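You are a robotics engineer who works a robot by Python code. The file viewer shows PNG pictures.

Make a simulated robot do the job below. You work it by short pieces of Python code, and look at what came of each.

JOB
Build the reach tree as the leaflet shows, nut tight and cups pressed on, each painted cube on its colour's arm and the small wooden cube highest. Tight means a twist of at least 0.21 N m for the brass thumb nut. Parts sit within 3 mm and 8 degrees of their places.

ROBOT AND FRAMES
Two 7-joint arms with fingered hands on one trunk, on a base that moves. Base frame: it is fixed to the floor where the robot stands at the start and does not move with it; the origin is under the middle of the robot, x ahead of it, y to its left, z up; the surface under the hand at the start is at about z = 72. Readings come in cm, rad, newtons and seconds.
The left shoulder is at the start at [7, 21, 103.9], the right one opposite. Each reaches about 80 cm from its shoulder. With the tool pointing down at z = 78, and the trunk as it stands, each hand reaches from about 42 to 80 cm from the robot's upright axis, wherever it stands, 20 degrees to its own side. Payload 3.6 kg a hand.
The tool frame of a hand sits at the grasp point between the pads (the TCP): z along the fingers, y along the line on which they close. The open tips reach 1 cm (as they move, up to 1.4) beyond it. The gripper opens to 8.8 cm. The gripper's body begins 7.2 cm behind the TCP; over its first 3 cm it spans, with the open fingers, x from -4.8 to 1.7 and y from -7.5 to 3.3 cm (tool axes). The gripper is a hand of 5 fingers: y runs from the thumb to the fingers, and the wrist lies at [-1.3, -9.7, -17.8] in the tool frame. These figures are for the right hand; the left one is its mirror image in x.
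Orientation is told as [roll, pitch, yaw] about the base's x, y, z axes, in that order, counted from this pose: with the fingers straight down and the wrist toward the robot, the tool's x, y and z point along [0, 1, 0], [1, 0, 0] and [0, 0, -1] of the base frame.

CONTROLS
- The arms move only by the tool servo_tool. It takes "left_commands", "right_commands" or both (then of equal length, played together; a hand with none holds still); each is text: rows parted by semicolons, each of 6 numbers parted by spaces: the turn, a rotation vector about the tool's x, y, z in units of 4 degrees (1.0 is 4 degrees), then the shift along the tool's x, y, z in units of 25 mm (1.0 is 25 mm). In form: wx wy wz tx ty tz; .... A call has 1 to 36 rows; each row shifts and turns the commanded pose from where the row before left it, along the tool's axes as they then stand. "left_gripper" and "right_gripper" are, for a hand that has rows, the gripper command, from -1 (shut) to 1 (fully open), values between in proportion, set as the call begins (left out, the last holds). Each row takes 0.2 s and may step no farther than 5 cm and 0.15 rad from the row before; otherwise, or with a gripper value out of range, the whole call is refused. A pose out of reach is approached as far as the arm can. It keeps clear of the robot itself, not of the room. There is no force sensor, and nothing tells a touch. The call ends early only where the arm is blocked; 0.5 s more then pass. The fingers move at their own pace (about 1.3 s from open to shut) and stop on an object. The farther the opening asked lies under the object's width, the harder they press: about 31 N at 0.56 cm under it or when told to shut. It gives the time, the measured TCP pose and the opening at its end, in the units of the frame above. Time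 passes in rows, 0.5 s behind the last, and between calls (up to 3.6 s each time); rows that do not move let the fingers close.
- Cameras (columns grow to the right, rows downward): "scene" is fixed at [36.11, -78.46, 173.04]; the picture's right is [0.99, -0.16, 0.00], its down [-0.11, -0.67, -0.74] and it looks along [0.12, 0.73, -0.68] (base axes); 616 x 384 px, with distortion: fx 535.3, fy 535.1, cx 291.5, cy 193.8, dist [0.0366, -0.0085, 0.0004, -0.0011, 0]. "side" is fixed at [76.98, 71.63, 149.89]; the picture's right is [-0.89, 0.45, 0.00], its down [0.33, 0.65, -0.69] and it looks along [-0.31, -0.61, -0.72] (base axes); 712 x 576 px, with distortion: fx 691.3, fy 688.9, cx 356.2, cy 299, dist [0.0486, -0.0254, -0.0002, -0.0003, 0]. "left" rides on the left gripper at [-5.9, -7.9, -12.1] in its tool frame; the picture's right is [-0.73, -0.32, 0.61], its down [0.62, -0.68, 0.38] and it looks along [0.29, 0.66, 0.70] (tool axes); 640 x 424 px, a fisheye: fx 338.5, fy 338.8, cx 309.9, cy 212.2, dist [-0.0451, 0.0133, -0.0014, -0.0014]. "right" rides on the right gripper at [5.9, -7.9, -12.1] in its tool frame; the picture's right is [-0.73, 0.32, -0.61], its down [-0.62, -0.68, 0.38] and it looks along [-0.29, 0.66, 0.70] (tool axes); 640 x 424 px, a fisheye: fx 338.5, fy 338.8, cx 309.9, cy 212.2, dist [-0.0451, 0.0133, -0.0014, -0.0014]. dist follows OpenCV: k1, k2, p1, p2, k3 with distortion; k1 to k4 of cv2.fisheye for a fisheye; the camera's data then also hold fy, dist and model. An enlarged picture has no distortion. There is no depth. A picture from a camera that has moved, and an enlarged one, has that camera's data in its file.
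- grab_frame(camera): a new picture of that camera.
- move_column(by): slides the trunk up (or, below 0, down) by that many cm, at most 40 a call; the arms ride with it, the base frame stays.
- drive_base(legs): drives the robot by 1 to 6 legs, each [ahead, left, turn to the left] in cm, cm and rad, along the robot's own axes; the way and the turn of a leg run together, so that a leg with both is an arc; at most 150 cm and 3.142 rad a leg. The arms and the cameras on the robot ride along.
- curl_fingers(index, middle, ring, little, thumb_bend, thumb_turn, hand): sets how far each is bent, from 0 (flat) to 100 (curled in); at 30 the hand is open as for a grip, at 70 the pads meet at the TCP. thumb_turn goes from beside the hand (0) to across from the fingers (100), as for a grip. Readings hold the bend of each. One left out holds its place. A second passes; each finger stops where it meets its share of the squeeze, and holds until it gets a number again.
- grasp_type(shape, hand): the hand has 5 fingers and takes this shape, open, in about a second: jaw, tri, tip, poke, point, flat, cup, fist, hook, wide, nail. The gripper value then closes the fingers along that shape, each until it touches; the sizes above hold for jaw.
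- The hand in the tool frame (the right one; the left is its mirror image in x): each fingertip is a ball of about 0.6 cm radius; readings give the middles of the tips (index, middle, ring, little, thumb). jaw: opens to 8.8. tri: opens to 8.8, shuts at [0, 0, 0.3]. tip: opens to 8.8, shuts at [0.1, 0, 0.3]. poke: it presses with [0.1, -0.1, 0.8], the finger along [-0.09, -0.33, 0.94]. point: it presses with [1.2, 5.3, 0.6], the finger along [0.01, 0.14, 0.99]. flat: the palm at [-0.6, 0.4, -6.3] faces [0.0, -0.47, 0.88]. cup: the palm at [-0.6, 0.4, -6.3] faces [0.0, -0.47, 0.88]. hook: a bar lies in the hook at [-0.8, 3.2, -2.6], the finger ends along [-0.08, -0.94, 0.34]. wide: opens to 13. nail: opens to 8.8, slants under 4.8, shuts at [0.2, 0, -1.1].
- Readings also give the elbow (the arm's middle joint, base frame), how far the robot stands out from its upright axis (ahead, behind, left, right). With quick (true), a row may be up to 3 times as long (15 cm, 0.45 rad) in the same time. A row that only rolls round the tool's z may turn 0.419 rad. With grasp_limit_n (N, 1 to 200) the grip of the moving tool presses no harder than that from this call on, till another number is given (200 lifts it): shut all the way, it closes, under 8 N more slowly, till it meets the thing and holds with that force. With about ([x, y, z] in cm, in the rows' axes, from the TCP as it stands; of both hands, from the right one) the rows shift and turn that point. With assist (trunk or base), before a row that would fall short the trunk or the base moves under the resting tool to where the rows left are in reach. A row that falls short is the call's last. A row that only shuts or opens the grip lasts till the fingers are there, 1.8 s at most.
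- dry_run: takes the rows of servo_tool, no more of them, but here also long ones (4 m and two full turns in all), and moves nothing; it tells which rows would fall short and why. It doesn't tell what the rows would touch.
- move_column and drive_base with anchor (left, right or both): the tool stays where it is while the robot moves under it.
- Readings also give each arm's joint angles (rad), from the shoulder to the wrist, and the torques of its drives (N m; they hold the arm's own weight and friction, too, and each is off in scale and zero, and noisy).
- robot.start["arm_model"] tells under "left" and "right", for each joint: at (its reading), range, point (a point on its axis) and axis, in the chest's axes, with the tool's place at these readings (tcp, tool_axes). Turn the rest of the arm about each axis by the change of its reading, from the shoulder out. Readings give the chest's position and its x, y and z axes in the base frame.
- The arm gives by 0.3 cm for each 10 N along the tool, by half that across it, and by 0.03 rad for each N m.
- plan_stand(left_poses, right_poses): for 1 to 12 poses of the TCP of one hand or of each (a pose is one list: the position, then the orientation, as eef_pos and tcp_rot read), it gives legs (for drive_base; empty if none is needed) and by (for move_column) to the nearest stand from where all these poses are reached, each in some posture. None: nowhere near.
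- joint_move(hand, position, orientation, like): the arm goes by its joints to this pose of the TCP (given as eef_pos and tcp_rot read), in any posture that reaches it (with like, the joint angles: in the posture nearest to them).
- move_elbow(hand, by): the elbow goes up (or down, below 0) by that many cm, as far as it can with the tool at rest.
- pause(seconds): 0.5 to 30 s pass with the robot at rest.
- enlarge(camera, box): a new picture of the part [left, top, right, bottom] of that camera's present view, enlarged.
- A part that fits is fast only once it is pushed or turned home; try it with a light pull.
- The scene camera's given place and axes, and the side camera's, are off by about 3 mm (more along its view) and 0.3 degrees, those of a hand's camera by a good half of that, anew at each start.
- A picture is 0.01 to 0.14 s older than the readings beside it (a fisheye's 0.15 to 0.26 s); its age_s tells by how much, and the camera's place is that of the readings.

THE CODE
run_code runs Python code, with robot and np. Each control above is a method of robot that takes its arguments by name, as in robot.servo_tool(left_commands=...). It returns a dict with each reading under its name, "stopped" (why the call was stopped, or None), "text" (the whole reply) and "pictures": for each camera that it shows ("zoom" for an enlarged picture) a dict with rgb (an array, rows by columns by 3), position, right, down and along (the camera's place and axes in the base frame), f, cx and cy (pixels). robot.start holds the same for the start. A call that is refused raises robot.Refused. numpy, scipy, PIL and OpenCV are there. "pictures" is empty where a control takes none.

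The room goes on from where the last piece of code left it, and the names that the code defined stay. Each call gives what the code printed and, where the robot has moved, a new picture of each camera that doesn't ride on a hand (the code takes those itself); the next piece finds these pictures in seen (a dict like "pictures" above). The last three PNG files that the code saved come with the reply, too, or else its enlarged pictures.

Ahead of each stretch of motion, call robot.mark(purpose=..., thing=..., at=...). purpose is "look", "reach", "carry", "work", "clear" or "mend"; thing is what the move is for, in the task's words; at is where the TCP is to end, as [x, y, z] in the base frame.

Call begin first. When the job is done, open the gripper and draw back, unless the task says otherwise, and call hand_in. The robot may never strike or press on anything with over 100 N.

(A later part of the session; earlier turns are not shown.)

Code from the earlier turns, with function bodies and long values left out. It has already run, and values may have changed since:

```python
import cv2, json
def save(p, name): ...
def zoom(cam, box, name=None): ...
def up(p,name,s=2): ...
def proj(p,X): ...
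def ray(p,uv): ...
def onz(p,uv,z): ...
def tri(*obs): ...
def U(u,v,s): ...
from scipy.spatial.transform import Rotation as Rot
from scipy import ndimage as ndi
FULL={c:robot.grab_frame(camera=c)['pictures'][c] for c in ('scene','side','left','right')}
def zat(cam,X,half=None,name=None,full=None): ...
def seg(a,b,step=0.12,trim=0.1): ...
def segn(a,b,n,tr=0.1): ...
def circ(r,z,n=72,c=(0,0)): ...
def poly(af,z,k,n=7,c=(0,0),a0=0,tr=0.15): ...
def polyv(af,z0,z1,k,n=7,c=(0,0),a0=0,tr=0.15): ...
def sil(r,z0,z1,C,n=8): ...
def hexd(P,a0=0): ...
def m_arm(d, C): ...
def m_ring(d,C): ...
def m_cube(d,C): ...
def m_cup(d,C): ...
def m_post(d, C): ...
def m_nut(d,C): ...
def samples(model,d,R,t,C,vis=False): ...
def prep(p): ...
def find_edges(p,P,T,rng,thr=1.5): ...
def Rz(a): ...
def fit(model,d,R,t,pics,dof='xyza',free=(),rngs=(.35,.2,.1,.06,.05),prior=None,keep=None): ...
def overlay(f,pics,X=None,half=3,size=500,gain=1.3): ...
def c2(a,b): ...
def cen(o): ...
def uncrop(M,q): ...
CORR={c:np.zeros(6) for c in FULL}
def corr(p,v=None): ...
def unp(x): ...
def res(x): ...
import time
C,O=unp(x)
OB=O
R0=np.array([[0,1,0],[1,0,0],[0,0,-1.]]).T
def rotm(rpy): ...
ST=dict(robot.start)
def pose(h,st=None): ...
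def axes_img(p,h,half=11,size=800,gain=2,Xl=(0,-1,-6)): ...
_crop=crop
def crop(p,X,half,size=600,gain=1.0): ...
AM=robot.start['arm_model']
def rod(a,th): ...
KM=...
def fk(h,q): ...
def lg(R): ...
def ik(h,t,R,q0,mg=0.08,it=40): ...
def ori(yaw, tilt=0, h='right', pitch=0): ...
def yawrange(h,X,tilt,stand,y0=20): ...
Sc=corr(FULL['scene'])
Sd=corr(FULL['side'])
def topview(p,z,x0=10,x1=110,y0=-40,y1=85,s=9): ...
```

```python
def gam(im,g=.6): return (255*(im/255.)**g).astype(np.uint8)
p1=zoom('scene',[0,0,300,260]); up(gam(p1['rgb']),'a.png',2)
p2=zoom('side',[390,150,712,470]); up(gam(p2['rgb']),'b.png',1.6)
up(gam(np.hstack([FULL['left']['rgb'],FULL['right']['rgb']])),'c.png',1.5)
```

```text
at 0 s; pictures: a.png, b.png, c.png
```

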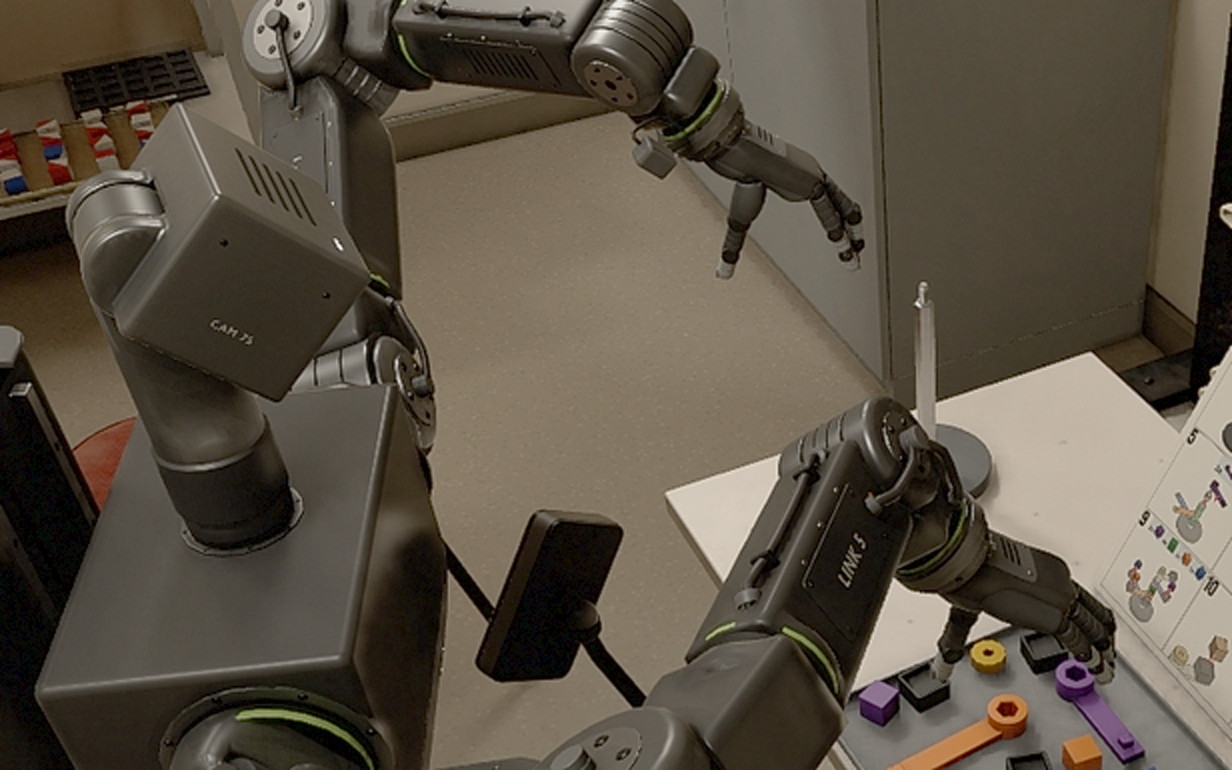

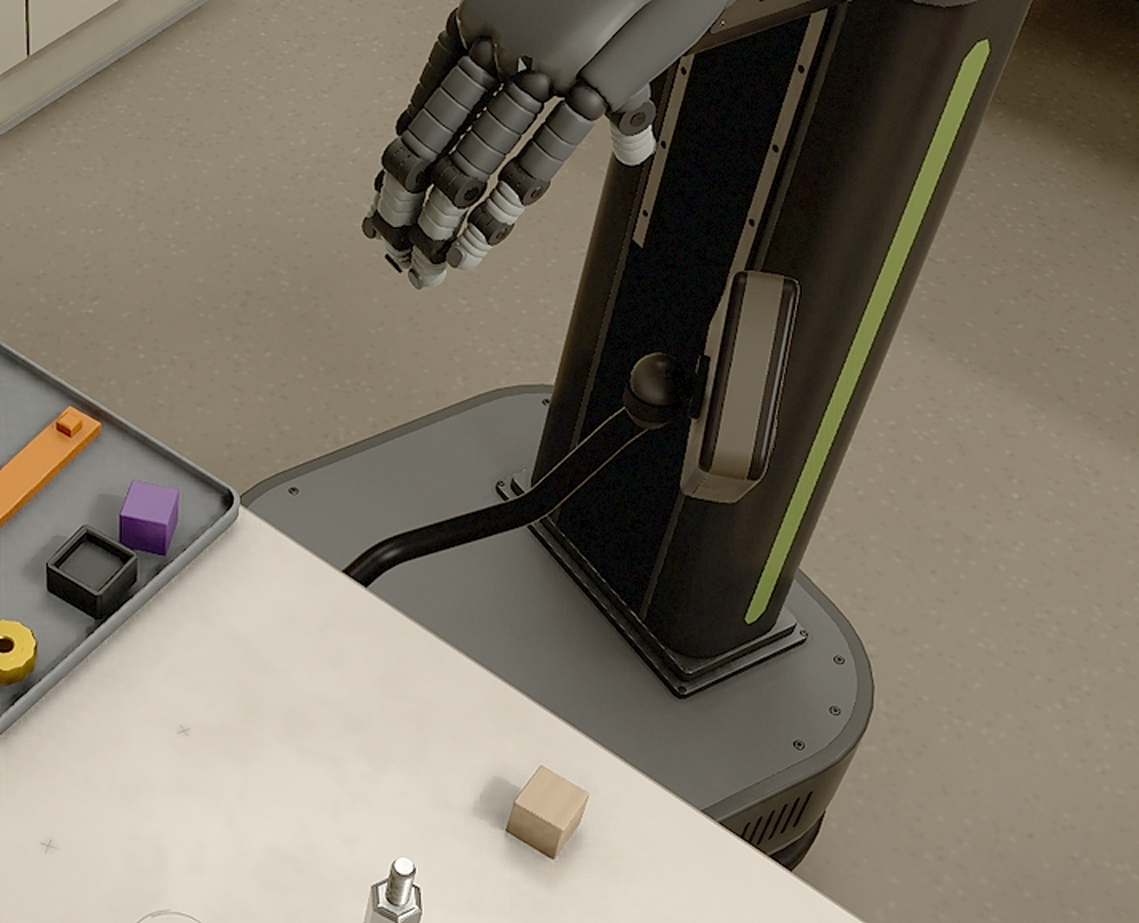

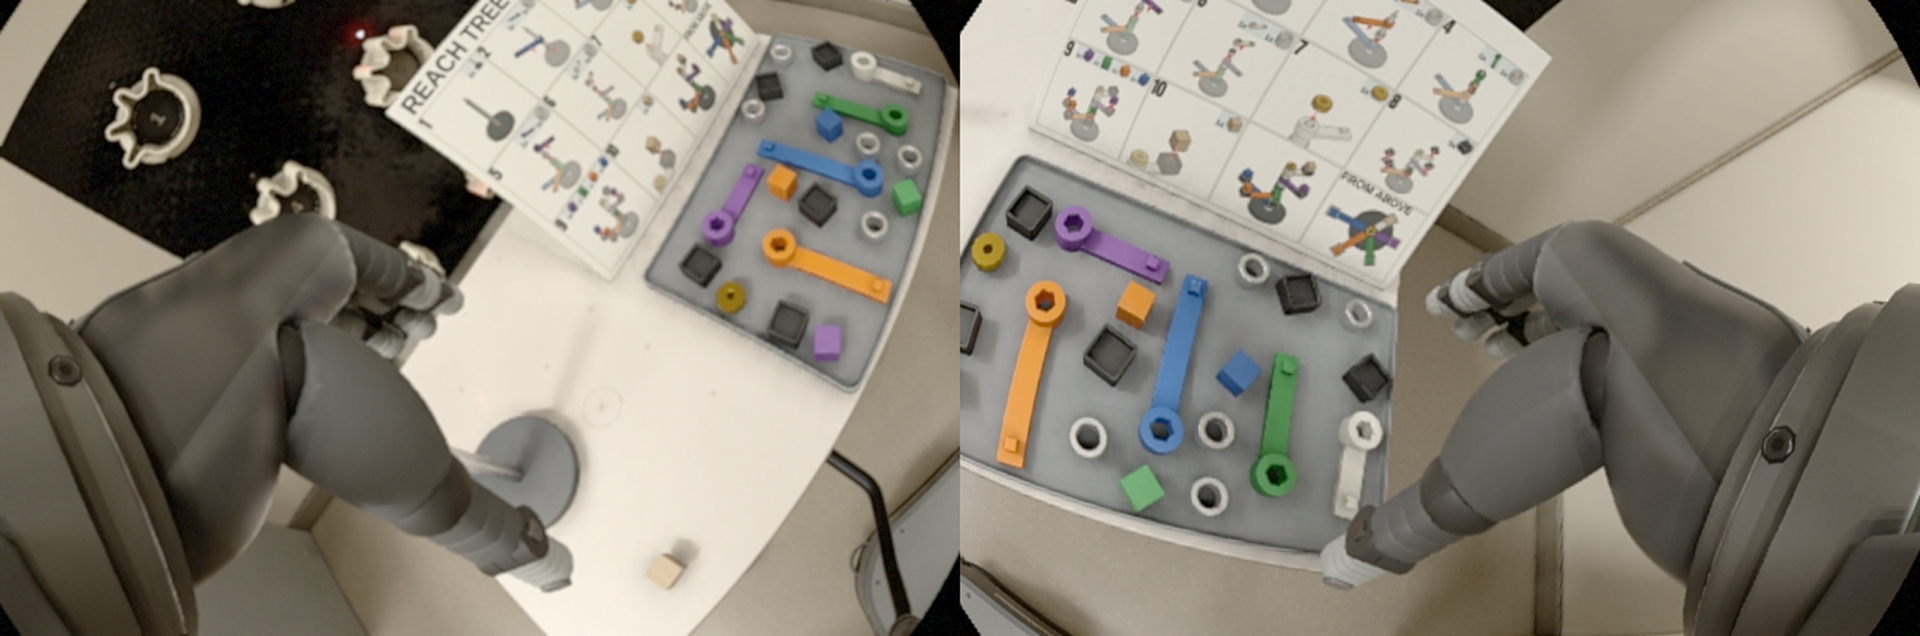

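```python
for p,c in((p1,'scene'),(p2,'side')): p['cam']=c
q1,q2=corr(p1),corr(p2); Lf=corr(FULL['left'])
print('ball',tri((q1,U(585,615,2)),(q2,U(655,385,1.6))))
print('ball L',tri((Lf,U(905,625,1.5)),(q2,U(655,385,1.6))))
for a in[(540,512),(618,520),(478,668),(570,678)]:
    print(a,[ (b,tri((q1,U(*a,2)),(q2,U(*b,1.6)))[0].round(1),round(tri((q1,U(*a,2)),(q2,U(*b,1.6)))[1][0],1)) for b in[(740,272),(797,280),(685,495),(745,498)]])
print('bend',tri((Lf,U(875,490,1.5)),(q2,U(530,507,1.6))))
p3=zoom('left',[520,280,640,424]); p4=zoom('scene',[100,160,210,250])
up(gam(p3['rgb']),'a.png',1.3); up(gam(p4['rgb'],.5),'b.png',1.6)
```

```text
ball (array([19.95132501, 22.52183833, 79.94002023]), [0.03413378163973369, 0.03413378163973336])
ball L (array([20.37458532, 22.41464284, 80.03593543]), [0.3405057248361518, 0.34050572483615155])
(540, 512) [((740, 272), array([18.4, 24.8, 89.2]), 0.8), ((797, 280), array([17.4, 26.2, 88.8]), 0.2), ((685, 495), array([20.2, 30.3, 82.4]), 4.2), ((745, 498), array([19. , 31.6, 82.1]), 3.0)]
(618, 520) [((740, 272), array([22.3, 25.2, 89.4]), 2.1), ((797, 280), array([21.4, 26.6, 89.1]), 3.1), ((685, 495), array([24. , 30.6, 82.6]), 1.1), ((745, 498), array([23. , 31.9, 82.4]), 0.1)]
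(478, 668) [((740, 272), array([11.1, 17.8, 79.9]), 0.3), ((797, 280), array([ 9.9, 19.4, 79.4]), 1.5), ((685, 495), array([12.5, 23.7, 71.4]), 3.6), ((745, 498), array([11.1, 25.1, 71. ]), 2.2)]
(570, 678) [((740, 272), array([15.6, 18.1, 80.1]), 3.7), ((797, 280), array([14.5, 19.6, 79.7]), 4.9), ((685, 495), array([17.1, 23.9, 71.5]), 0.2), ((745, 498), array([15.8, 25.3, 71.2]), 1.5)]
bend (array([29.05810373, 21.07679429, 75.71462243]), [2.9397358640375, 2.939735864037501])
at 0 s; pictures: a.png, b.png
```

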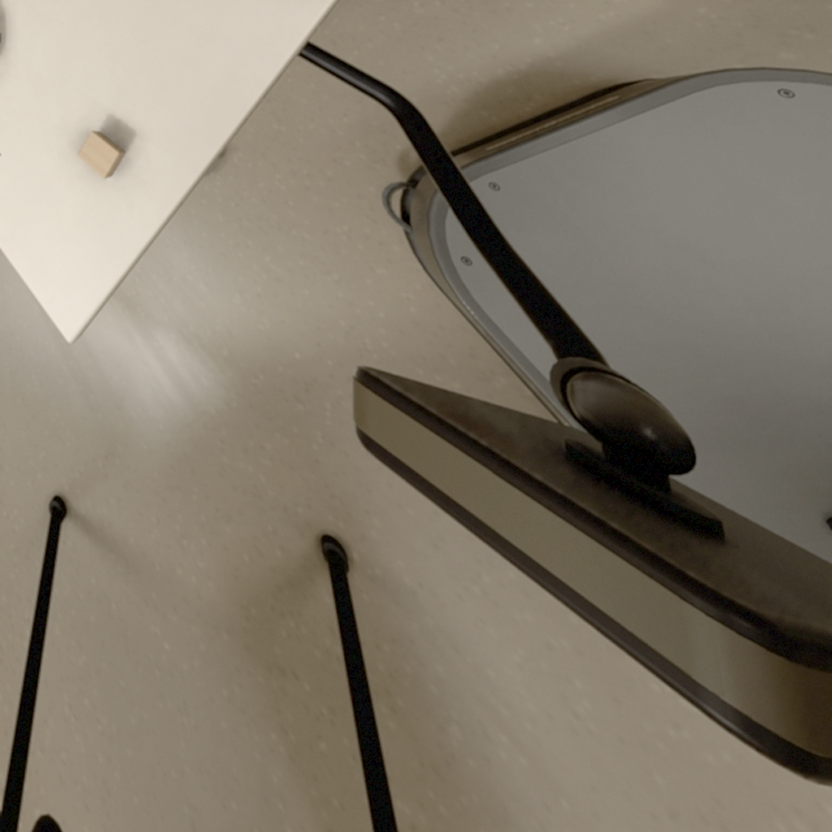

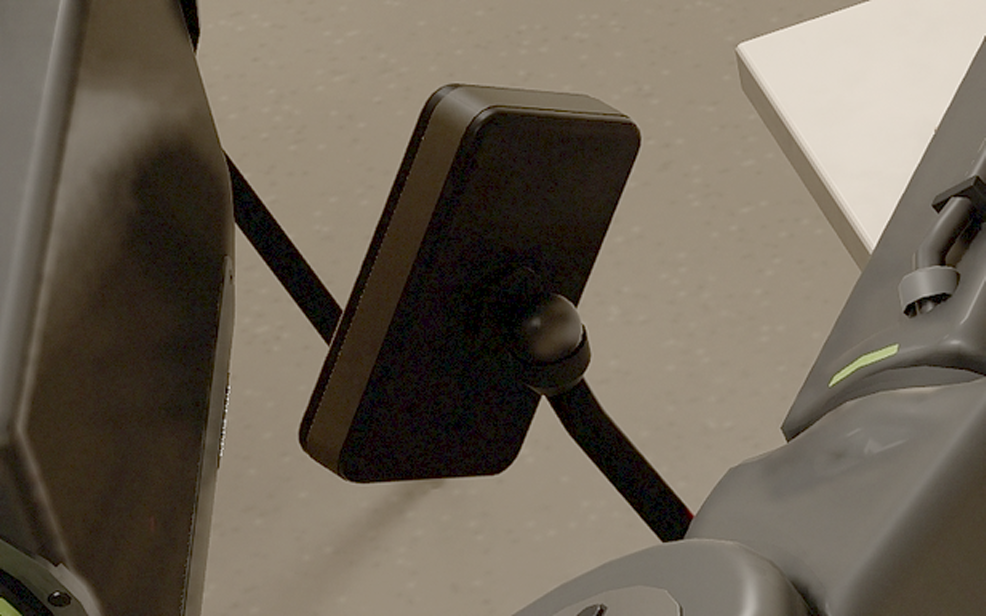

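```python
p3['cam']='left'; p4['cam']='scene'; q3=corr(p3); q4=corr(p4)
print('feet',onz(q3,[U(58,505,1.3),U(333,548,1.3)],0).round(1))
print('leg dirs',[ray(q3,U(*a,1.3)).round(3) for a in[(10,830),(385,830)]])
print('leg2 pts',[tri((q3,U(*a,1.3)),(q4,U(280,260,1.6))) for a in[(340,580),(360,700),(385,830),(40,630),(10,830)]])
for a in[(450,90),(490,112),(600,97),(638,125),(302,445),(345,478),(500,470)]:
    for b in[(358,370),(358,435),(831,665),(831,780)]:
        X,e=tri((q4,U(*a,1.6)),(q3,U(*b,1.3)))
        if e[0]<.8: print(a,b,X.round(1),round(e[0],2))
for a in[(305,48),(395,102),(470,210),(570,350)]:
    best=min([(tri((q3,U(*a,1.3)),(q2,U(*b,1.6)))[1][0],tuple(tri((q3,U(*a,1.3)),(q2,U(*b,1.6)))[0].round(1))) for b in np.vstack([np.linspace((355,578),(390,550),10),np.linspace((390,550),(530,507),30),np.linspace((530,507),(645,415),30)])])
    print(a,best)
print('base',onz(q3,[U(*a,1.3) for a in[(430,190),(450,160),(700,72),(420,260),(550,420)]],22).round(1))
p5=zoom('left',[380,330,560,424]); p6=zoom('right',[0,300,160,424]); p7=zoom('side',[560,100,712,576])
up(gam(p5['rgb']),'a.png',1.3); up(gam(p6['rgb'],.5),'b.png',1.3); up(gam(p7['rgb'],.5),'c.png',1.3)
```

```text
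feet [[ -1.5  98.   -0. ]
 [-11.   56.8   0. ]]
leg dirs [array([-0.372,  0.603, -0.706]), array([-0.444,  0.31 , -0.841])]
leg2 pts [(array([ 9.3722904 , 40.19565136, 67.8004652 ]), [2.9641151495113096, 2.964115149511308]), (array([ 6.89816284, 42.97375535, 66.13869196]), [1.0442890847430475, 1.0442890847430484]), (array([ 5.04745418, 44.67514581, 65.86306318]), [0.7551770391630341, 0.7551770391630439]), (array([-6.66843524, 96.20424686, 19.94713855]), [0.6688282630799016, 0.668828263079895]), (array([-10.41995694,  97.36653944,  26.57520469]), [6.59959087303096, 6.5995908730309605])]
(450, 90) (831, 665) [18.5 23.8 90.2] 0.48
(450, 90) (831, 780) [17.5 25.4 89.4] 0.3
(490, 112) (831, 665) [19.  23.7 89.6] 0.29
(600, 97) (358, 370) [23.1 29.5 84.7] 0.78
(600, 97) (358, 435) [22.1 31.2 83.6] 0.11
(638, 125) (358, 370) [23.6 29.5 83.3] 0.02
(302, 445) (831, 780) [ 9.  25.4 72.8] 0.26
(345, 478) (831, 665) [11.2 22.7 73.2] 0.02
(500, 470) (358, 435) [14.9 35.  60.5] 0.41
(305, 48) (0.6178527073310006, (np.float64(35.7), np.float64(20.2), np.float64(71.3)))
(395, 102) (0.033135654460596714, (np.float64(31.1), np.float64(17.5), np.float64(67.3)))
(470, 210) (0.039042577134810505, (np.float64(25.0), np.float64(19.6), np.float64(69.8)))
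(570, 350) (0.03344502073885007, (np.float64(20.5), np.float64(21.6), np.float64(75.6)))
base [[ 21.   15.4  22. ]
 [ 22.8  11.1  22. ]
 [ 21.8 -13.5  22. ]
 [ 15.6  22.1  22. ]
 [  2.1  23.2  22. ]]
at 0 s; pictures: a.png, b.png, c.png
```

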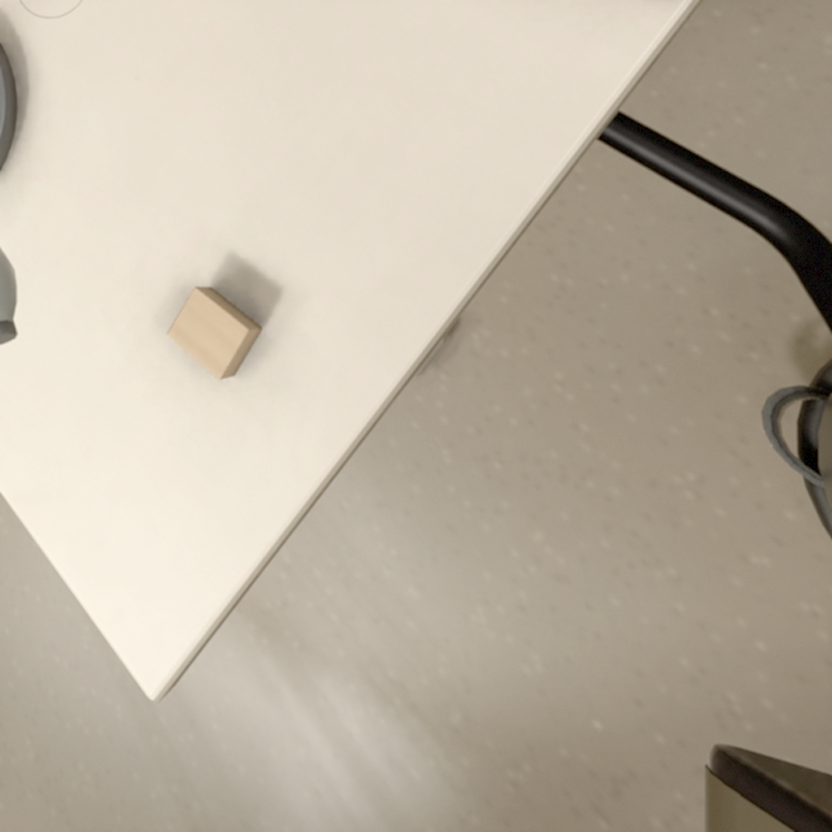

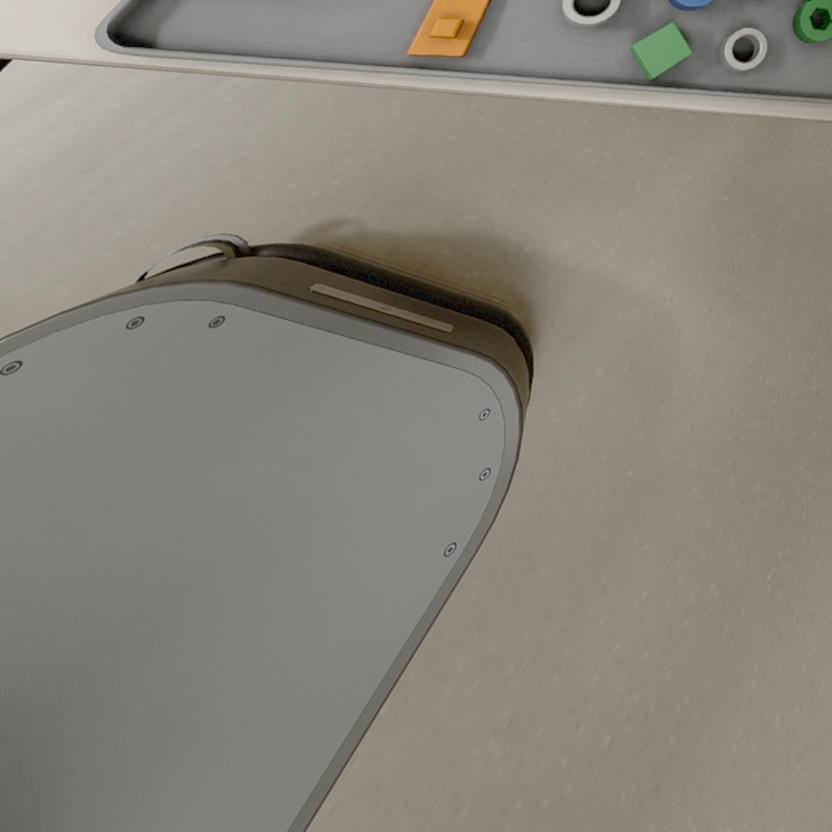

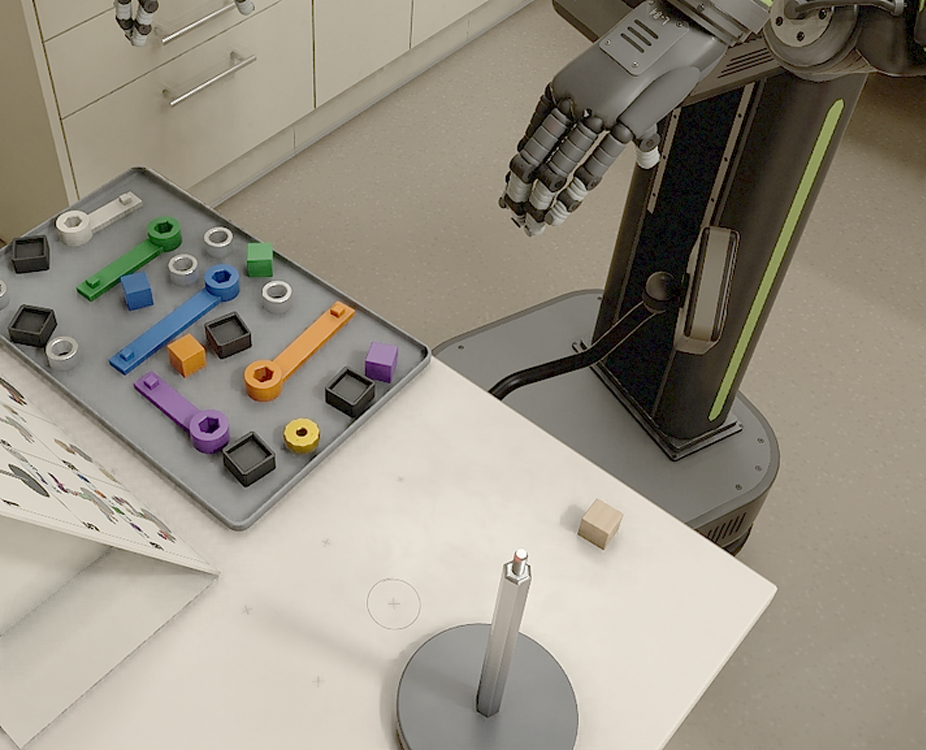

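```python
PX=np.array([52.62,46.43])
T_=[[*PX,96],[*PX,77],[52.9,-2.3,74],[54.4,11.1,74],[55.5,-11.7,74],[61,14.2,74],[63.5,-16.8,74],[73.6,-11,74]]
t0=time.time()
for stand in[(0,15,35,112),(0,15,35,120),(5,18,35,118),(8,21,35,118),(8,21,35,125),(8,21,20,120),(8,21,50,120),(10,12,35,120)]:
    print(stand,[yawrange('right',X,28 if i<5 else 10,stand,30 if i<2 else -10) for i,X in enumerate(T_)])
for stand in[(0,0,0,104),(8,0,0,112),(10,0,0,120),(10,0,-20,120),(14,-5,0,120)]:
    print('L',stand,[yawrange('left',X,28 if i<5 else 10,stand,10 if i<2 else -30) for i,X in enumerate(T_)])
print(time.time()-t0)
```

```text
(0, 15, 35, 112) [[-50, 90], [-30, 90], [-40, 100], [-60, 110], [-50, 70], [-40, 120], [-80, 70], [-110, 40]]
(0, 15, 35, 120) [[-30, 100], [-40, 70], [-100, 110], [-80, 110], None, [-60, 120], [-140, 60], [-100, 20]]
(5, 18, 35, 118) [[-20, 110], [-30, 100], None, [-80, 140], None, [-20, 150], [-110, -10], [-120, 50]]
(8, 21, 35, 118) [[-10, 120], [-30, 120], None, [-80, 190], None, [-20, 180], None, [-130, 50]]
(8, 21, 35, 125) [[0, 120], [-40, 100], [-110, 190], [-90, 190], None, [-70, 190], None, [-120, 30]]
(8, 21, 20, 120) [[-20, 110], [-30, 90], [-100, 130], [-80, 130], None, [-20, 140], [-110, 70], [-120, 40]]
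(8, 21, 50, 120) [[10, 130], [-40, 130], None, None, None, [-30, 40], None, [-80, 40]]
(10, 12, 35, 120) [[-10, 110], [-20, 100], [-90, 190], [-70, 190], None, [-10, 180], [-80, 0], [-100, 80]]
L (0, 0, 0, 104) [[-10, 60], [-30, 80], None, None, None, None, None, None]
L (8, 0, 0, 112) [[-20, 100], [-40, 80], None, None, None, None, None, None]
L (10, 0, 0, 120) [[-40, 80], [-40, 140], None, None, None, None, None, None]
L (10, 0, -20, 120) [[-40, 70], [-40, 60], None, [-150, 80], None, [-150, 70], None, None]
L (14, -5, 0, 120) [[-30, 90], [-30, 190], None, [-120, 90], None, None, None, None]
7.0430748462677
at 0 s; pictures: none, as the robot has not moved
```

```python
def rodv(a,th):
    th=np.asarray(th)[...,None,None];K=np.array([[0,-a[2],a[1]],[a[2],0,-a[0]],[-a[1],a[0],0]])
    return np.eye(3)+np.sin(th)*K+(1-np.cos(th))*(K@K)
def wrap(a): return (a+np.pi)%(2*np.pi)-np.pi
def sp1(a,p,q):
    p=p-(p@a)[...,None]*a;q=q-(q@a)[...,None]*a
    return np.arctan2(np.cross(p,q)@a,(p*q).sum(-1))
def three(A,R):  # R=rot(a1)rot(a2)rot(a3); two solutions
    a1,a2,a3=A;v=R@a3;c=a1@a2;al=(v@a1-c*(a3@a2))/(1-c*c);be=((a3@a2)-c*(v@a1))/(1-c*c)
    n=np.cross(a1,a2);g=np.sqrt(np.maximum(0,1-al**2-be**2-2*al*be*c)/(n@n));out=[]
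    for s in(1,-1):
        z=al[:,None]*a1+be[:,None]*a2+s*g[:,None]*n
        t2=sp1(a2,np.broadcast_to(a3,z.shape),z);t1=sp1(a1,z,v)
        R3=np.swapaxes(rodv(a1,t1)@rodv(a2,t2),1,2)@R;u=np.cross(a3,a2)
        out.append(np.c_[t1,t2,sp1(a3,np.broadcast_to(u,z.shape),R3@u)])
    return out
PSI=np.radians(np.arange(-180,180,4))
def sweep(h,t,R):
    m=KM[h];S=m['P'][1];W0=m['P'][5];Ep=m['P'][3];a4=m['A'][3]
    W=t+R@m['R'].T@(W0-m['t']);D=np.linalg.norm(W-S)
    q4=np.linspace(m['lo'][3],m['hi'][3],200);Wq=Ep+rodv(a4,q4-m['at'][3])@(W0-Ep);dd=np.linalg.norm(Wq-S,axis=1);i0=dd.argmax()
    if D>dd.max() or D<dd[-1]: return None
    q4=np.interp(-D,-dd[i0:],q4[i0:]);R4=rod(a4,q4-m['at'][3]);w=Ep+R4@(W0-Ep)-S
    def fr(u,v):
        u=u/np.linalg.norm(u);v=v-(v@u)*u;v/=np.linalg.norm(v);return np.c_[u,v,np.cross(u,v)]
    u=(W-S)/D;s=1 if h=='right' else -1
    Rs=rodv(u,s*PSI)@fr(u,np.array([0,0,-1.]))@fr(w,Ep-S).T   # psi 0: elbow down
    Rw=np.swapaxes(Rs@R4,1,2)@R@m['R'].T
    mid=(m['lo']+m['hi'])/2;Q=[]
    for a in three(m['A'][:3],Rs):
        for b in three(m['A'][4:],Rw):
            q=np.c_[a,np.full(len(a),q4-m['at'][3]),b]+m['at'];Q.append(wrap(q-mid)+mid)
    Q=np.array(Q);mg=np.minimum(Q-m['lo'],m['hi']-Q).min(2)
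    return Q,mg,S+Rs@(Ep-S),W
def tochest(stand,t,R):
    Rb=Rz(stand[2]);return Rb.T@(np.array(t,float)-[stand[0],stand[1],stand[3]])-[.5,0,0],Rb.T@R
YW=np.arange(-180,241,10)
def fmap(h,X,tilt,stand,pitch=0):
    F=np.full((4,len(YW),len(PSI)),-1.)
    for i,y in enumerate(YW):
        s=sweep(h,*tochest(stand,X,ori(y,tilt,h,pitch)))
        if s is None: continue
        Q,mg,El,W=s;sg=-1 if h=='right' else 1
        ok=(El[:,1]*sg>21)|((El[:,0]>19)&(El[:,1]*sg>5))
        ok&=El[:,2]+stand[3]>88
        F[:,i]=np.where(ok,mg,-1)
    return F
s=sweep('right',KM['right']['t'],KM['right']['R']);d=abs(s[0]-KM['right']['at']).sum(2);print(np.unravel_index(d.argmin(),d.shape),d.min(),np.degrees(PSI[d.min(0).argmin()]))
def rng_(F,thr=.08):
    out=[]
    for b in range(4):
        ok=(F[b]>thr).any(1)
        lab,n=ndi.label(ok)
        out+=[f"{b}:{YW[lab==k][0]}..{YW[lab==k][-1]}" for k in range(1,n+1) if (lab==k).sum()>2]
    return ' '.join(out)
for stand in[(0,15,35,112),(8,21,35,118)]:
    print(stand)
    for i,X in enumerate(T_): print('  ',X,rng_(fmap('right',X,28 if i<5 else 10,stand)))
```

```text
(np.int64(0), np.int64(17)) 0.06139260886021869 -112.0
(0, 15, 35, 112)
   [np.float64(52.62), np.float64(46.43), 96] 0:-50..100 1:-50..100
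   [np.float64(52.62), np.float64(46.43), 77] 0:-30..90 1:-50..90
   [52.9, -2.3, 74] 0:-170..-130 0:-70..110 0:190..230 1:-180..-130 1:-20..110 1:170..230 2:-40..60 3:-20..60
   [54.4, 11.1, 74] 0:-30..120 1:0..120
   [55.5, -11.7, 74] 0:-180..70 0:180..240 1:-180..-100 1:-30..80 1:170..240 2:-90..50 3:-40..50
   [61, 14.2, 74] 0:-130..-110 0:-60..130 1:-130..-110 1:-60..130
   [63.5, -16.8, 74] 0:-150..70 0:210..240 1:-150..70 1:210..240 2:-90..40 3:-90..40
   [73.6, -11, 74] 0:-110..40 1:-110..40
(8, 21, 35, 118)
   [np.float64(52.62), np.float64(46.43), 96] 0:-10..120 1:-60..130
   [np.float64(52.62), np.float64(46.43), 77] 0:-10..120 1:-30..0 1:40..120
   [52.9, -2.3, 74] 0:-180..-130 0:-80..230 1:-180..-130 1:-40..230 2:-20..50 3:-30..60
   [54.4, 11.1, 74] 0:-60..190 1:-60..-40 1:-20..190 2:-30..20 3:-20..20
   [55.5, -11.7, 74] 0:-180..80 0:170..240 1:-180..-90 1:-50..90 1:150..240 2:-70..40 3:-50..70
   [61, 14.2, 74] 0:-180..-100 0:-40..240 1:-180..-100 1:-50..-30 1:20..240
   [63.5, -16.8, 74] 0:-170..70 0:190..240 1:-170..-60 1:-40..70 1:190..240 2:-80..50 3:-80..-60 3:-30..60
   [73.6, -11, 74] 0:-140..50 0:220..240 1:-140..50 1:220..240
at 0 s; pictures: none, as the robot has not moved
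```

```python
p5=zoom('left',[500,330,640,424]); p6=zoom('left',[250,250,640,424]); p7=zoom('left',[560,370,640,424])
up(gam(p5['rgb']),'a.png',1.3); up(gam(p6['rgb'],.5),'b.png',1.3); up(gam(p7['rgb'],.5),'c.png',1.3)
for p in (p5,p6,p7): print(p['f'],p['cx'],p['cy'])
print([onz(Sc,(25,115),z).round(0) for z in (0,30,50,70)])
print('cabinet foot',onz(Sc,[(162,42),(222,98),(290,76)],0).round(0))
```

```text
370.9 -155.6 -155.6
271.6 57.4 57.4
434.5 -291.9 -291.9
[array([-73., 200.,   0.]), array([-54., 152.,  30.]), array([-41., 120.,  50.]), array([-29.,  87.,  70.])]
cabinet foot [[  2. 280.   0.]
 [ 39. 201.   0.]
 [ 83. 220.   0.]]
at 0 s; pictures: a.png, b.png, c.png
```

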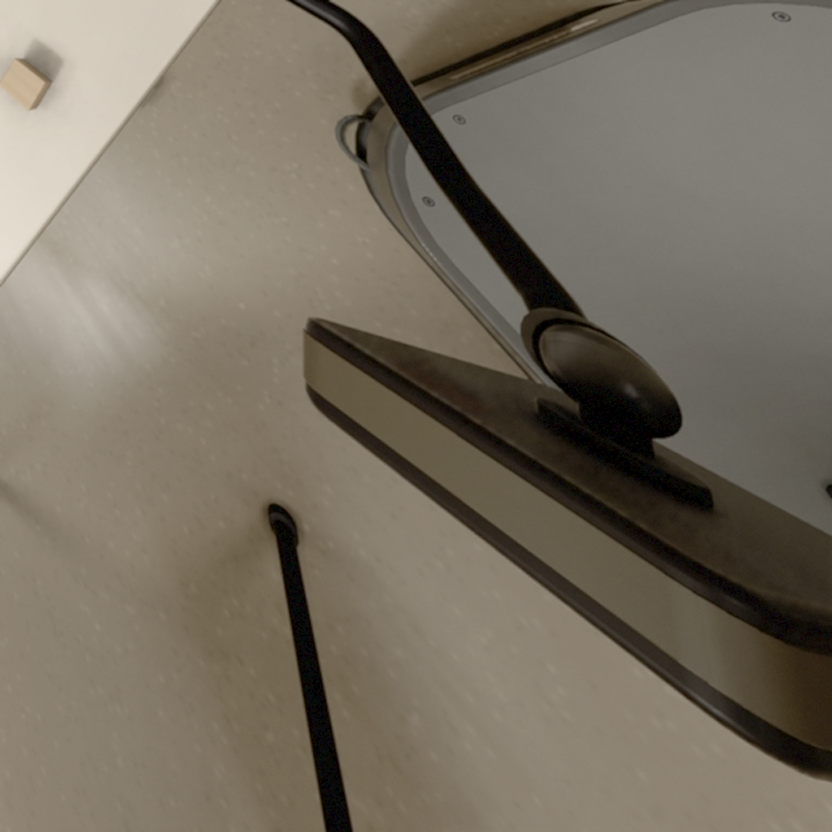

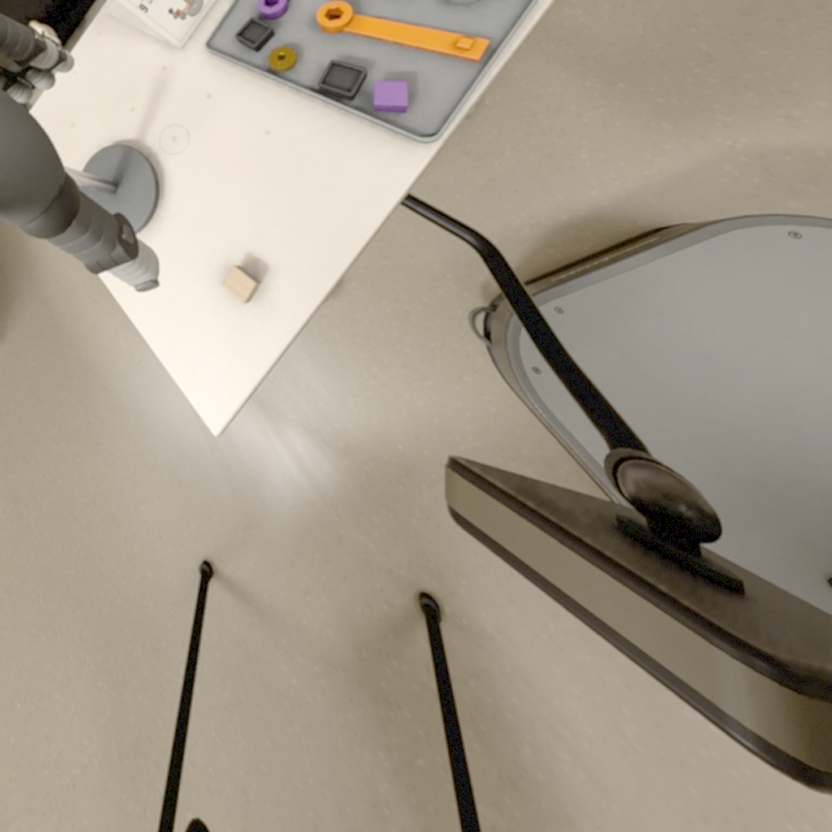

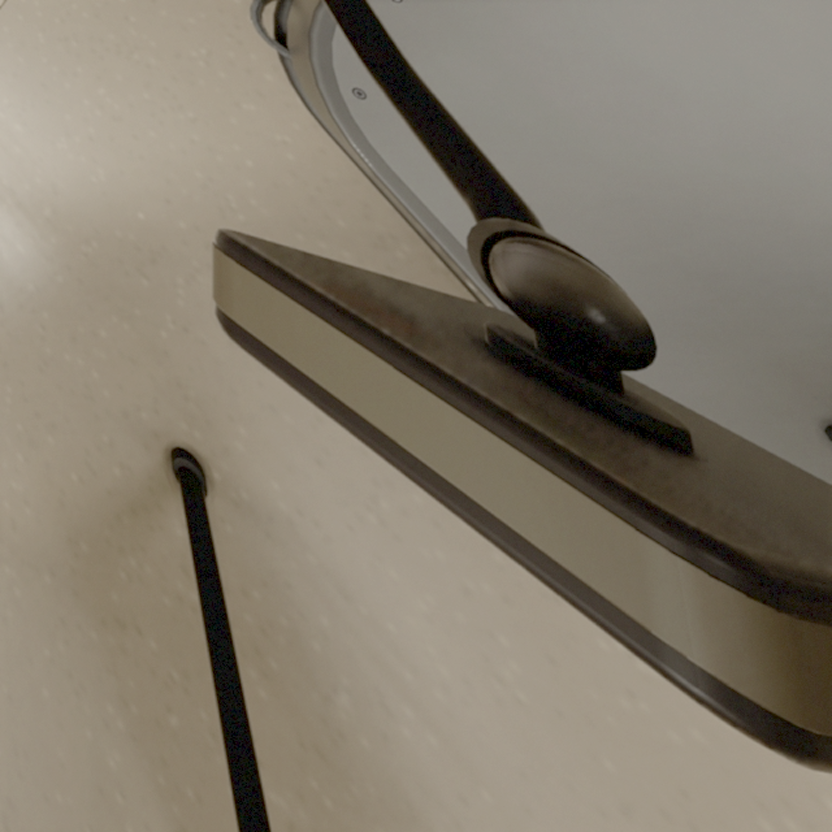

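```python
def dp(h,stand,poses,b=0):
    best=None
    for t,R in poses:
        s=sweep(h,*tochest(stand,t,R))
        if s is None: return -1
        Q,mg,El,W=s;sg=-1 if h=='right' else 1
        ok=((El[:,1]*sg>21)|((El[:,0]>19)&(El[:,1]*sg>5)))&(El[:,2]+stand[3]>88)
        m=np.where(ok,mg[b],-1);q=Q[b]
        if best is None: best=m
        else:
            con=abs(q[:,None]-qp[None]).max(2)<0.45
            best=np.minimum(m,np.where(con,best[None],-1).max(1))
        qp=q
    return best.max()
def transfer(X,yp,ypl,zl,tilt,n=24):
    P=[]
    for s in np.linspace(0,1,n):
        e=s*s*(3-2*s);P.append((np.r_[X+(PX-X)*e,74+23*min(1,s*1.3)],ori(yp+(ypl-yp)*e,tilt)))
    P+=[(np.r_[PX,z],ori(ypl,tilt)) for z in np.linspace(97,zl,6)]
    return P
JOB={'B':(-60,8,77,28),'O':(95,40,81,28),'G':(-105,84,84.5,28),'P':(25,6,88,20),'W':(-73,60,92,10)}
t0=time.time()
for stand in[(0,15,35,112),(2,16,35,115),(2,16,25,115),(5,18,25,115),(2,20,35,115),(2,12,35,115),(-2,18,35,112),(5,14,25,118),(2,16,45,115),(5,18,35,120)]:
    print(stand,{k:round(float(dp('right',stand,transfer(OB['arm'+k]['t'][:2],*v))),2) for k,v in JOB.items()}, round(float(dp('right',stand,transfer(OB['s5']['t'][:2],-10,20,90,10))),2))
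print(time.time()-t0)
def ony(p,uv,y):
    d=ray(p,uv);return p['position']+d*(y-p['position'][1])/d[1]
print('chest',ony(q1,U(357,650,2),-14).round(1),ony(q1,U(38,692,2),-14).round(1),ony(q1,U(390,385,2),14).round(1),ony(q4,U(232,260,1.6),12).round(1))
print([ony(Sd,a,y).round(1) for a,y in[((478,72),-12),((490,90),-12),((540,135),-12)]])
```

```text
(0, 15, 35, 112) {'B': -0.12, 'O': 0.31, 'G': -0.05, 'P': 0.39, 'W': -0.07} 0.29
(2, 16, 35, 115) {'B': -0.21, 'O': 0.35, 'G': -0.07, 'P': 0.36, 'W': -0.03} 0.29
(2, 16, 25, 115) {'B': -0.1, 'O': 0.31, 'G': -0.22, 'P': 0.43, 'W': 0.14} 0.41
(5, 18, 25, 115) {'B': -0.15, 'O': 0.38, 'G': -0.25, 'P': 0.38, 'W': 0.1} 0.36
(2, 20, 35, 115) {'B': -0.17, 'O': 0.32, 'G': -0.02, 'P': 0.34, 'W': 0.05} 0.19
(2, 12, 35, 115) {'B': -0.21, 'O': 0.38, 'G': -0.13, 'P': 0.38, 'W': -0.07} 0.34
(-2, 18, 35, 112) {'B': -0.16, 'O': 0.23, 'G': -0.01, 'P': 0.39, 'W': 0.03} 0.35
(5, 14, 25, 118) {'B': -0.23, 'O': 0.4, 'G': -0.34, 'P': 0.39, 'W': 0.12} 0.38
(2, 16, 45, 115) {'B': -1.0, 'O': 0.38, 'G': -1.0, 'P': 0.29, 'W': 0.01} 0.0
(5, 18, 35, 120) {'B': -0.14, 'O': 0.4, 'G': -0.04, 'P': 0.31, 'W': 0.11} 0.29
3.447845220565796
chest [ 13.7 -14.  112.8] [ -2.8 -14.  112.3] [ 12.   14.  110.7] [12.3 12.  94. ]
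[array([ 12.4, -12. ,  94. ]), array([  9.4, -12. ,  90.1]), array([ -4. , -12. ,  77.3])]
at 0 s; pictures: none, as the robot has not moved
```

```python
def best(stand,k,yps,dy,zl,tilt):
    r=[(round(float(dp('right',stand,transfer(OB['arm'+k]['t'][:2],y,y+dy,zl,tilt,16))),2),y) for y in yps];return max(r)
t0=time.time()
for stand in[(x,y,a,z) for x,y in[(-3,15),(2,16),(2,22),(-3,22),(6,22)] for a in(15,25,35) for z in(112,120)]:
    print(stand,'B',best(stand,'B',(-50,-40,-30),68,77,28),'O',best(stand,'O',(85,100),-55,81,28),'G',best(stand,'G',(-130,-120,-110,-100,-90),189,84.5,26),'W',best(stand,'W',(-100,-80,-60,-45),133,92,0))
print(time.time()-t0)
```

```text
(-3, 15, 15, 112) B (0.31, -40) O (0.18, 85) G (-1.0, -90) W (0.25, -60)
(-3, 15, 15, 120) B (0.12, -50) O (-1.0, 100) G (-1.0, -90) W (0.23, -80)
(-3, 15, 25, 112) B (0.29, -30) O (0.28, 85) G (-0.39, -120) W (0.33, -45)
(-3, 15, 25, 120) B (0.46, -30) O (0.2, 85) G (-0.32, -130) W (0.44, -45)
(-3, 15, 35, 112) B (0.2, -30) O (0.33, 85) G (-0.01, -100) W (0.14, -45)
(-3, 15, 35, 120) B (0.35, -30) O (0.3, 85) G (-0.05, -110) W (0.47, -45)
(2, 16, 15, 112) B (0.23, -30) O (0.37, 85) G (-0.49, -110) W (0.3, -45)
(2, 16, 15, 120) B (0.31, -30) O (0.32, 85) G (-0.31, -120) W (0.33, -45)
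(2, 16, 25, 112) B (0.12, -30) O (0.42, 85) G (-0.18, -100) W (0.24, -45)
(2, 16, 25, 120) B (0.29, -30) O (0.4, 85) G (-0.16, -110) W (0.37, -45)
(2, 16, 35, 112) B (0.03, -30) O (0.46, 85) G (-0.06, -100) W (0.01, -45)
(2, 16, 35, 120) B (0.2, -30) O (0.45, 85) G (0.1, -90) W (0.27, -45)
(2, 22, 15, 112) B (0.21, -30) O (0.31, 85) G (-0.15, -100) W (0.36, -45)
(2, 22, 15, 120) B (0.37, -30) O (0.26, 85) G (-0.06, -110) W (0.47, -45)
(2, 22, 25, 112) B (0.11, -30) O (0.36, 85) G (-0.06, -90) W (0.16, -45)
(2, 22, 25, 120) B (0.26, -30) O (0.34, 85) G (0.16, -90) W (0.42, -45)
(2, 22, 35, 112) B (0.03, -30) O (0.37, 85) G (-0.06, -90) W (-0.01, -45)
(2, 22, 35, 120) B (0.17, -30) O (0.37, 85) G (0.19, -90) W (0.28, -45)
(-3, 22, 15, 112) B (0.39, -30) O (0.12, 85) G (-0.31, -120) W (0.44, -45)
(-3, 22, 15, 120) B (0.49, -40) O (-1.0, 100) G (-0.22, -130) W (0.47, -45)
(-3, 22, 25, 112) B (0.28, -30) O (0.22, 85) G (-0.06, -100) W (0.41, -45)
(-3, 22, 25, 120) B (0.43, -30) O (0.11, 85) G (0.03, -110) W (0.55, -45)
(-3, 22, 35, 112) B (0.2, -30) O (0.26, 85) G (0.02, -110) W (0.16, -45)
(-3, 22, 35, 120) B (0.33, -30) O (0.21, 85) G (0.19, -90) W (0.39, -45)
(6, 22, 15, 112) B (0.08, -30) O (0.4, 85) G (-0.1, -90) W (0.29, -45)
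(6, 22, 15, 120) B (0.24, -30) O (0.39, 85) G (0.14, -90) W (0.4, -45)
(6, 22, 25, 112) B (-1.0, -30) O (0.44, 85) G (-1.0, -90) W (0.02, -45)
(6, 22, 25, 120) B (0.14, -30) O (0.44, 85) G (0.14, -90) W (0.27, -45)
(6, 22, 35, 112) B (-1.0, -30) O (0.35, 100) G (-1.0, -90) W (-0.07, -45)
(6, 22, 35, 120) B (0.06, -30) O (0.38, 85) G (0.07, -90) W (0.17, -45)
16.662368297576904
at 0 s; pictures: none, as the robot has not moved
```

```python
def upd(r,show=True):
    for k,v in r.items():
        if k not in('pictures','text'): ST[k]=v
    if r.get('stopped'): print('STOPPED',r['stopped'])
    return r
robot.mark(purpose='reach',thing='first spacer',at=[51.3,-7.7,99.6])
r=upd(robot.move_column(by=16,anchor='right')); print(r['text'])
r=upd(robot.drive_base(legs=[[5.4,20.3,0.524]],anchor='right')); print(r['text'])
r=upd(robot.grasp_type(shape='tri',hand='right')); print(r['text'])
```

```text
clock: 2.9
left_eef_pos: [40.22, 31.69, 122.53]
left_tcp_rot: [-0.001, 0.001, 0.0]
left_opening: 8.74
left_shape: jaw
left_bend: [30.0, 30.0, 30.0, 30.0, 30.0, 97.0]
left_fingertips: [[-0.53, 4.88, 0.21], [0.92, 4.9, 0.33], [2.35, 5.03, 0.01], [3.67, 4.76, -1.57], [0.01, -4.98, 0.11]]
left_joint angles: [0.276, 2.072, 0.229, 2.162, 1.878, -1.171, 0.681]
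left_joint torques: [4.12, 8.56, 3.96, -3.63, -0.1, 0.41, -0.03]
left_elbow: [5.71, 47.43, 135.15]
right_eef_pos: [51.39, -7.58, 99.39]
right_tcp_rot: [-0.003, 0.002, -0.001]
right_opening: 8.77
right_shape: jaw
right_bend: [30.0, 30.0, 30.0, 30.0, 30.0, 97.0]
right_fingertips: [[0.49, 4.91, 0.25], [-0.84, 5.03, 0.31], [-2.35, 5.01, -0.06], [-3.64, 4.77, -1.6], [0.05, -4.98, 0.11]]
right_joint angles: [1.943, 0.545, -2.077, 2.03, 1.026, -1.131, 1.672]
right_joint torques: [11.82, -0.71, 5.41, -1.48, -0.37, -0.03, -0.06]
right_elbow: [32.91, -34.99, 128.44]
trunk travel left (down, up): [-73.5, 20.5]
robot x, y, heading: [-0.19, 0.21, 0.001]
stands out: [57.7, 26.7, 55.6, 41.8]
chest position: [0.15, 0.05, 119.56]
chest axes: [[1.0, 0.0, -0.0021], [0.0, 1.0, -0.0008], [0.0021, 0.0008, 1.0]]
clock: 7.9
left_eef_pos: [19.41, 67.64, 122.76]
left_tcp_rot: [-0.001, 0.001, 0.518]
left_opening: 8.74
left_shape: jaw
left_bend: [30.0, 30.0, 30.0, 30.0, 30.0, 97.0]
left_fingertips: [[-0.53, 4.88, 0.21], [0.92, 4.9, 0.33], [2.35, 5.03, 0.01], [3.67, 4.76, -1.57], [0.01, -4.98, 0.11]]
left_joint angles: [0.269, 2.072, 0.229, 2.162, 1.874, -1.166, 0.682]
left_joint torques: [4.39, 8.47, 3.68, -3.26, -0.16, 0.48, 0.01]
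left_elbow: [-18.65, 64.64, 135.29]
right_eef_pos: [51.21, -8.16, 99.43]
right_tcp_rot: [-0.002, 0.0, -0.001]
right_opening: 8.77
right_shape: jaw
right_bend: [30.0, 30.0, 30.0, 30.0, 30.0, 97.0]
right_fingertips: [[0.49, 4.91, 0.25], [-0.84, 5.03, 0.31], [-2.35, 5.01, -0.06], [-3.64, 4.77, -1.6], [0.05, -4.98, 0.11]]
right_joint angles: [2.152, 2.265, -1.955, 2.321, 0.99, -1.335, 0.602]
right_joint torques: [-1.28, -5.53, 5.12, 1.28, -0.3, 0.5, -0.03]
right_elbow: [17.25, -23.24, 109.16]
trunk travel left (down, up): [-73.4, 20.6]
robot x, y, heading: [0.11, 20.76, 0.515]
stands out: [46.4, 26.7, 55.4, 56.7]
chest position: [0.17, 20.56, 119.74]
chest axes: [[0.8686, 0.4956, -0.0005], [-0.4956, 0.8686, 0.0003], [0.0006, 0.0, 1.0]]
clock: 8.8
left_eef_pos: [19.42, 67.64, 122.75]
left_tcp_rot: [-0.001, 0.001, 0.518]
left_opening: 8.74
left_shape: jaw
left_bend: [30.0, 30.0, 30.0, 30.0, 30.0, 97.0]
left_fingertips: [[-0.53, 4.88, 0.21], [0.92, 4.9, 0.33], [2.35, 5.03, 0.01], [3.67, 4.76, -1.57], [0.01, -4.98, 0.11]]
left_joint angles: [0.269, 2.072, 0.229, 2.162, 1.874, -1.166, 0.682]
left_joint torques: [4.54, 8.0, 3.82, -3.45, -0.18, 0.44, 0.02]
left_elbow: [-18.65, 64.64, 135.29]
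right_eef_pos: [51.21, -8.17, 99.42]
right_tcp_rot: [-0.002, 0.0, -0.001]
right_opening: 8.61
right_shape: tri
right_bend: [31.0, 30.0, 93.0, 92.0, 30.0, 97.0]
right_fingertips: [[0.71, 4.87, 0.16], [-0.69, 5.0, 0.21], [-2.08, -0.55, -4.36], [-3.15, -0.8, -4.78], [0.05, -4.98, 0.11]]
right_joint angles: [2.152, 2.267, -1.955, 2.321, 0.99, -1.335, 0.602]
right_joint torques: [-0.78, -6.08, 5.0, 1.09, -0.24, 0.45, 0.03]
right_elbow: [16.84, -23.25, 109.13]
trunk travel left (down, up): [-73.4, 20.6]
robot x, y, heading: [0.11, 20.75, 0.515]
stands out: [46.4, 26.7, 55.4, 55.8]
chest position: [0.18, 20.56, 119.74]
chest axes: [[0.8686, 0.4956, -0.0006], [-0.4956, 0.8686, 0.0002], [0.0007, 0.0001, 1.0]]
at 9 s; pictures: scene, side
```

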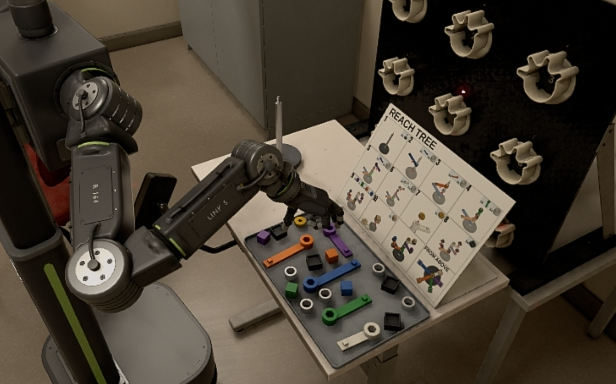

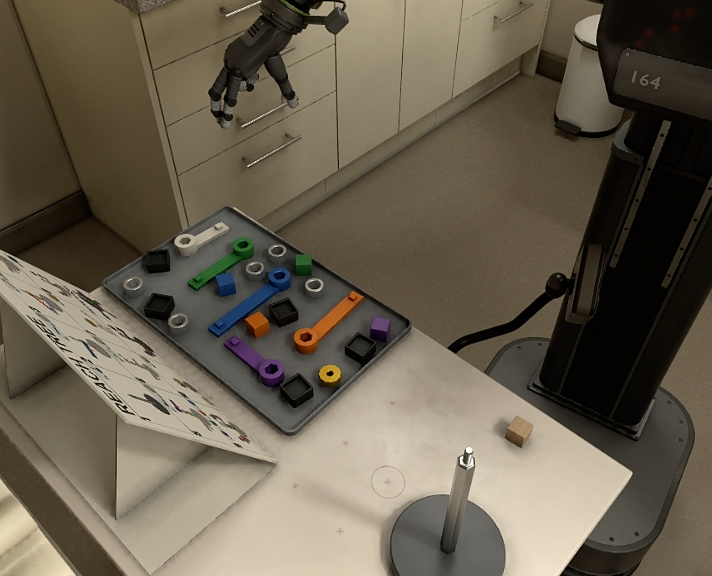

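```python
def Zc(cam,X,half=None): return corr(zat(cam,X,half))
t,R=pose('right'); HP=[Zc(c,t+R@[-1,0,-3.5],7) for c in('side','scene','right')]
HM=[]
ims=[]
for p in HP:
    im,M=crop(p,t+R@[-1,0,-3.5],7.5,900); im=gam(im,.55); HM.append(M)
    for q in ST['right_fingertips']:
        cv2.circle(im,tuple((proj(p,t+R@q)@M[:,:2].T+M[:,2]).round().astype(int).tolist()),3,(255,0,0),-1)
    ims.append(im)
save(np.hstack(ims[:2]),'a.png')
fl=robot.grab_frame(camera='left')['pictures']['left']; fr=robot.grab_frame(camera='right')['pictures']['right']
save(np.hstack([fl['rgb'],fr['rgb']]),'b.png')
for k in('s1','s2','s4','armG','armO'):
    o=OB[k]; p=Zc('right',*cen(o)); f=fit(o['model'],o['d'],o['R'],o['t'],[p],'xy',rngs=(.6,.35,.2,.1,.05)); print(k,(f['t']-o['t']).round(3),f['mad'])
o=OB['post']; p=Zc('left',o['t']-[0,0,10],13); f=fit(o['model'],o['d'],o['R'],o['t'],[p],'xy',rngs=(.6,.35,.2,.1,.05)); print((f['t']-o['t']).round(3),f['mad'])
save(overlay(f,[p],o['t']-[0,0,11],13,900,1),'c.png')
```

```text
s1 [ 0.04  -0.036  0.   ] 0.005005366831289725
s2 [-0.002 -0.044  0.   ] 0.005133473875333052
s4 [-0.003 -0.1    0.   ] 0.006677343103298594
armG [-0.035 -0.047  0.   ] 0.012923087866305624
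armO [ 0.058 -0.06   0.   ] 0.013933137301283236
[ 0.033 -0.261  0.   ] 0.014289451762640513
at 9 s; pictures: a.png, b.png, c.png
```

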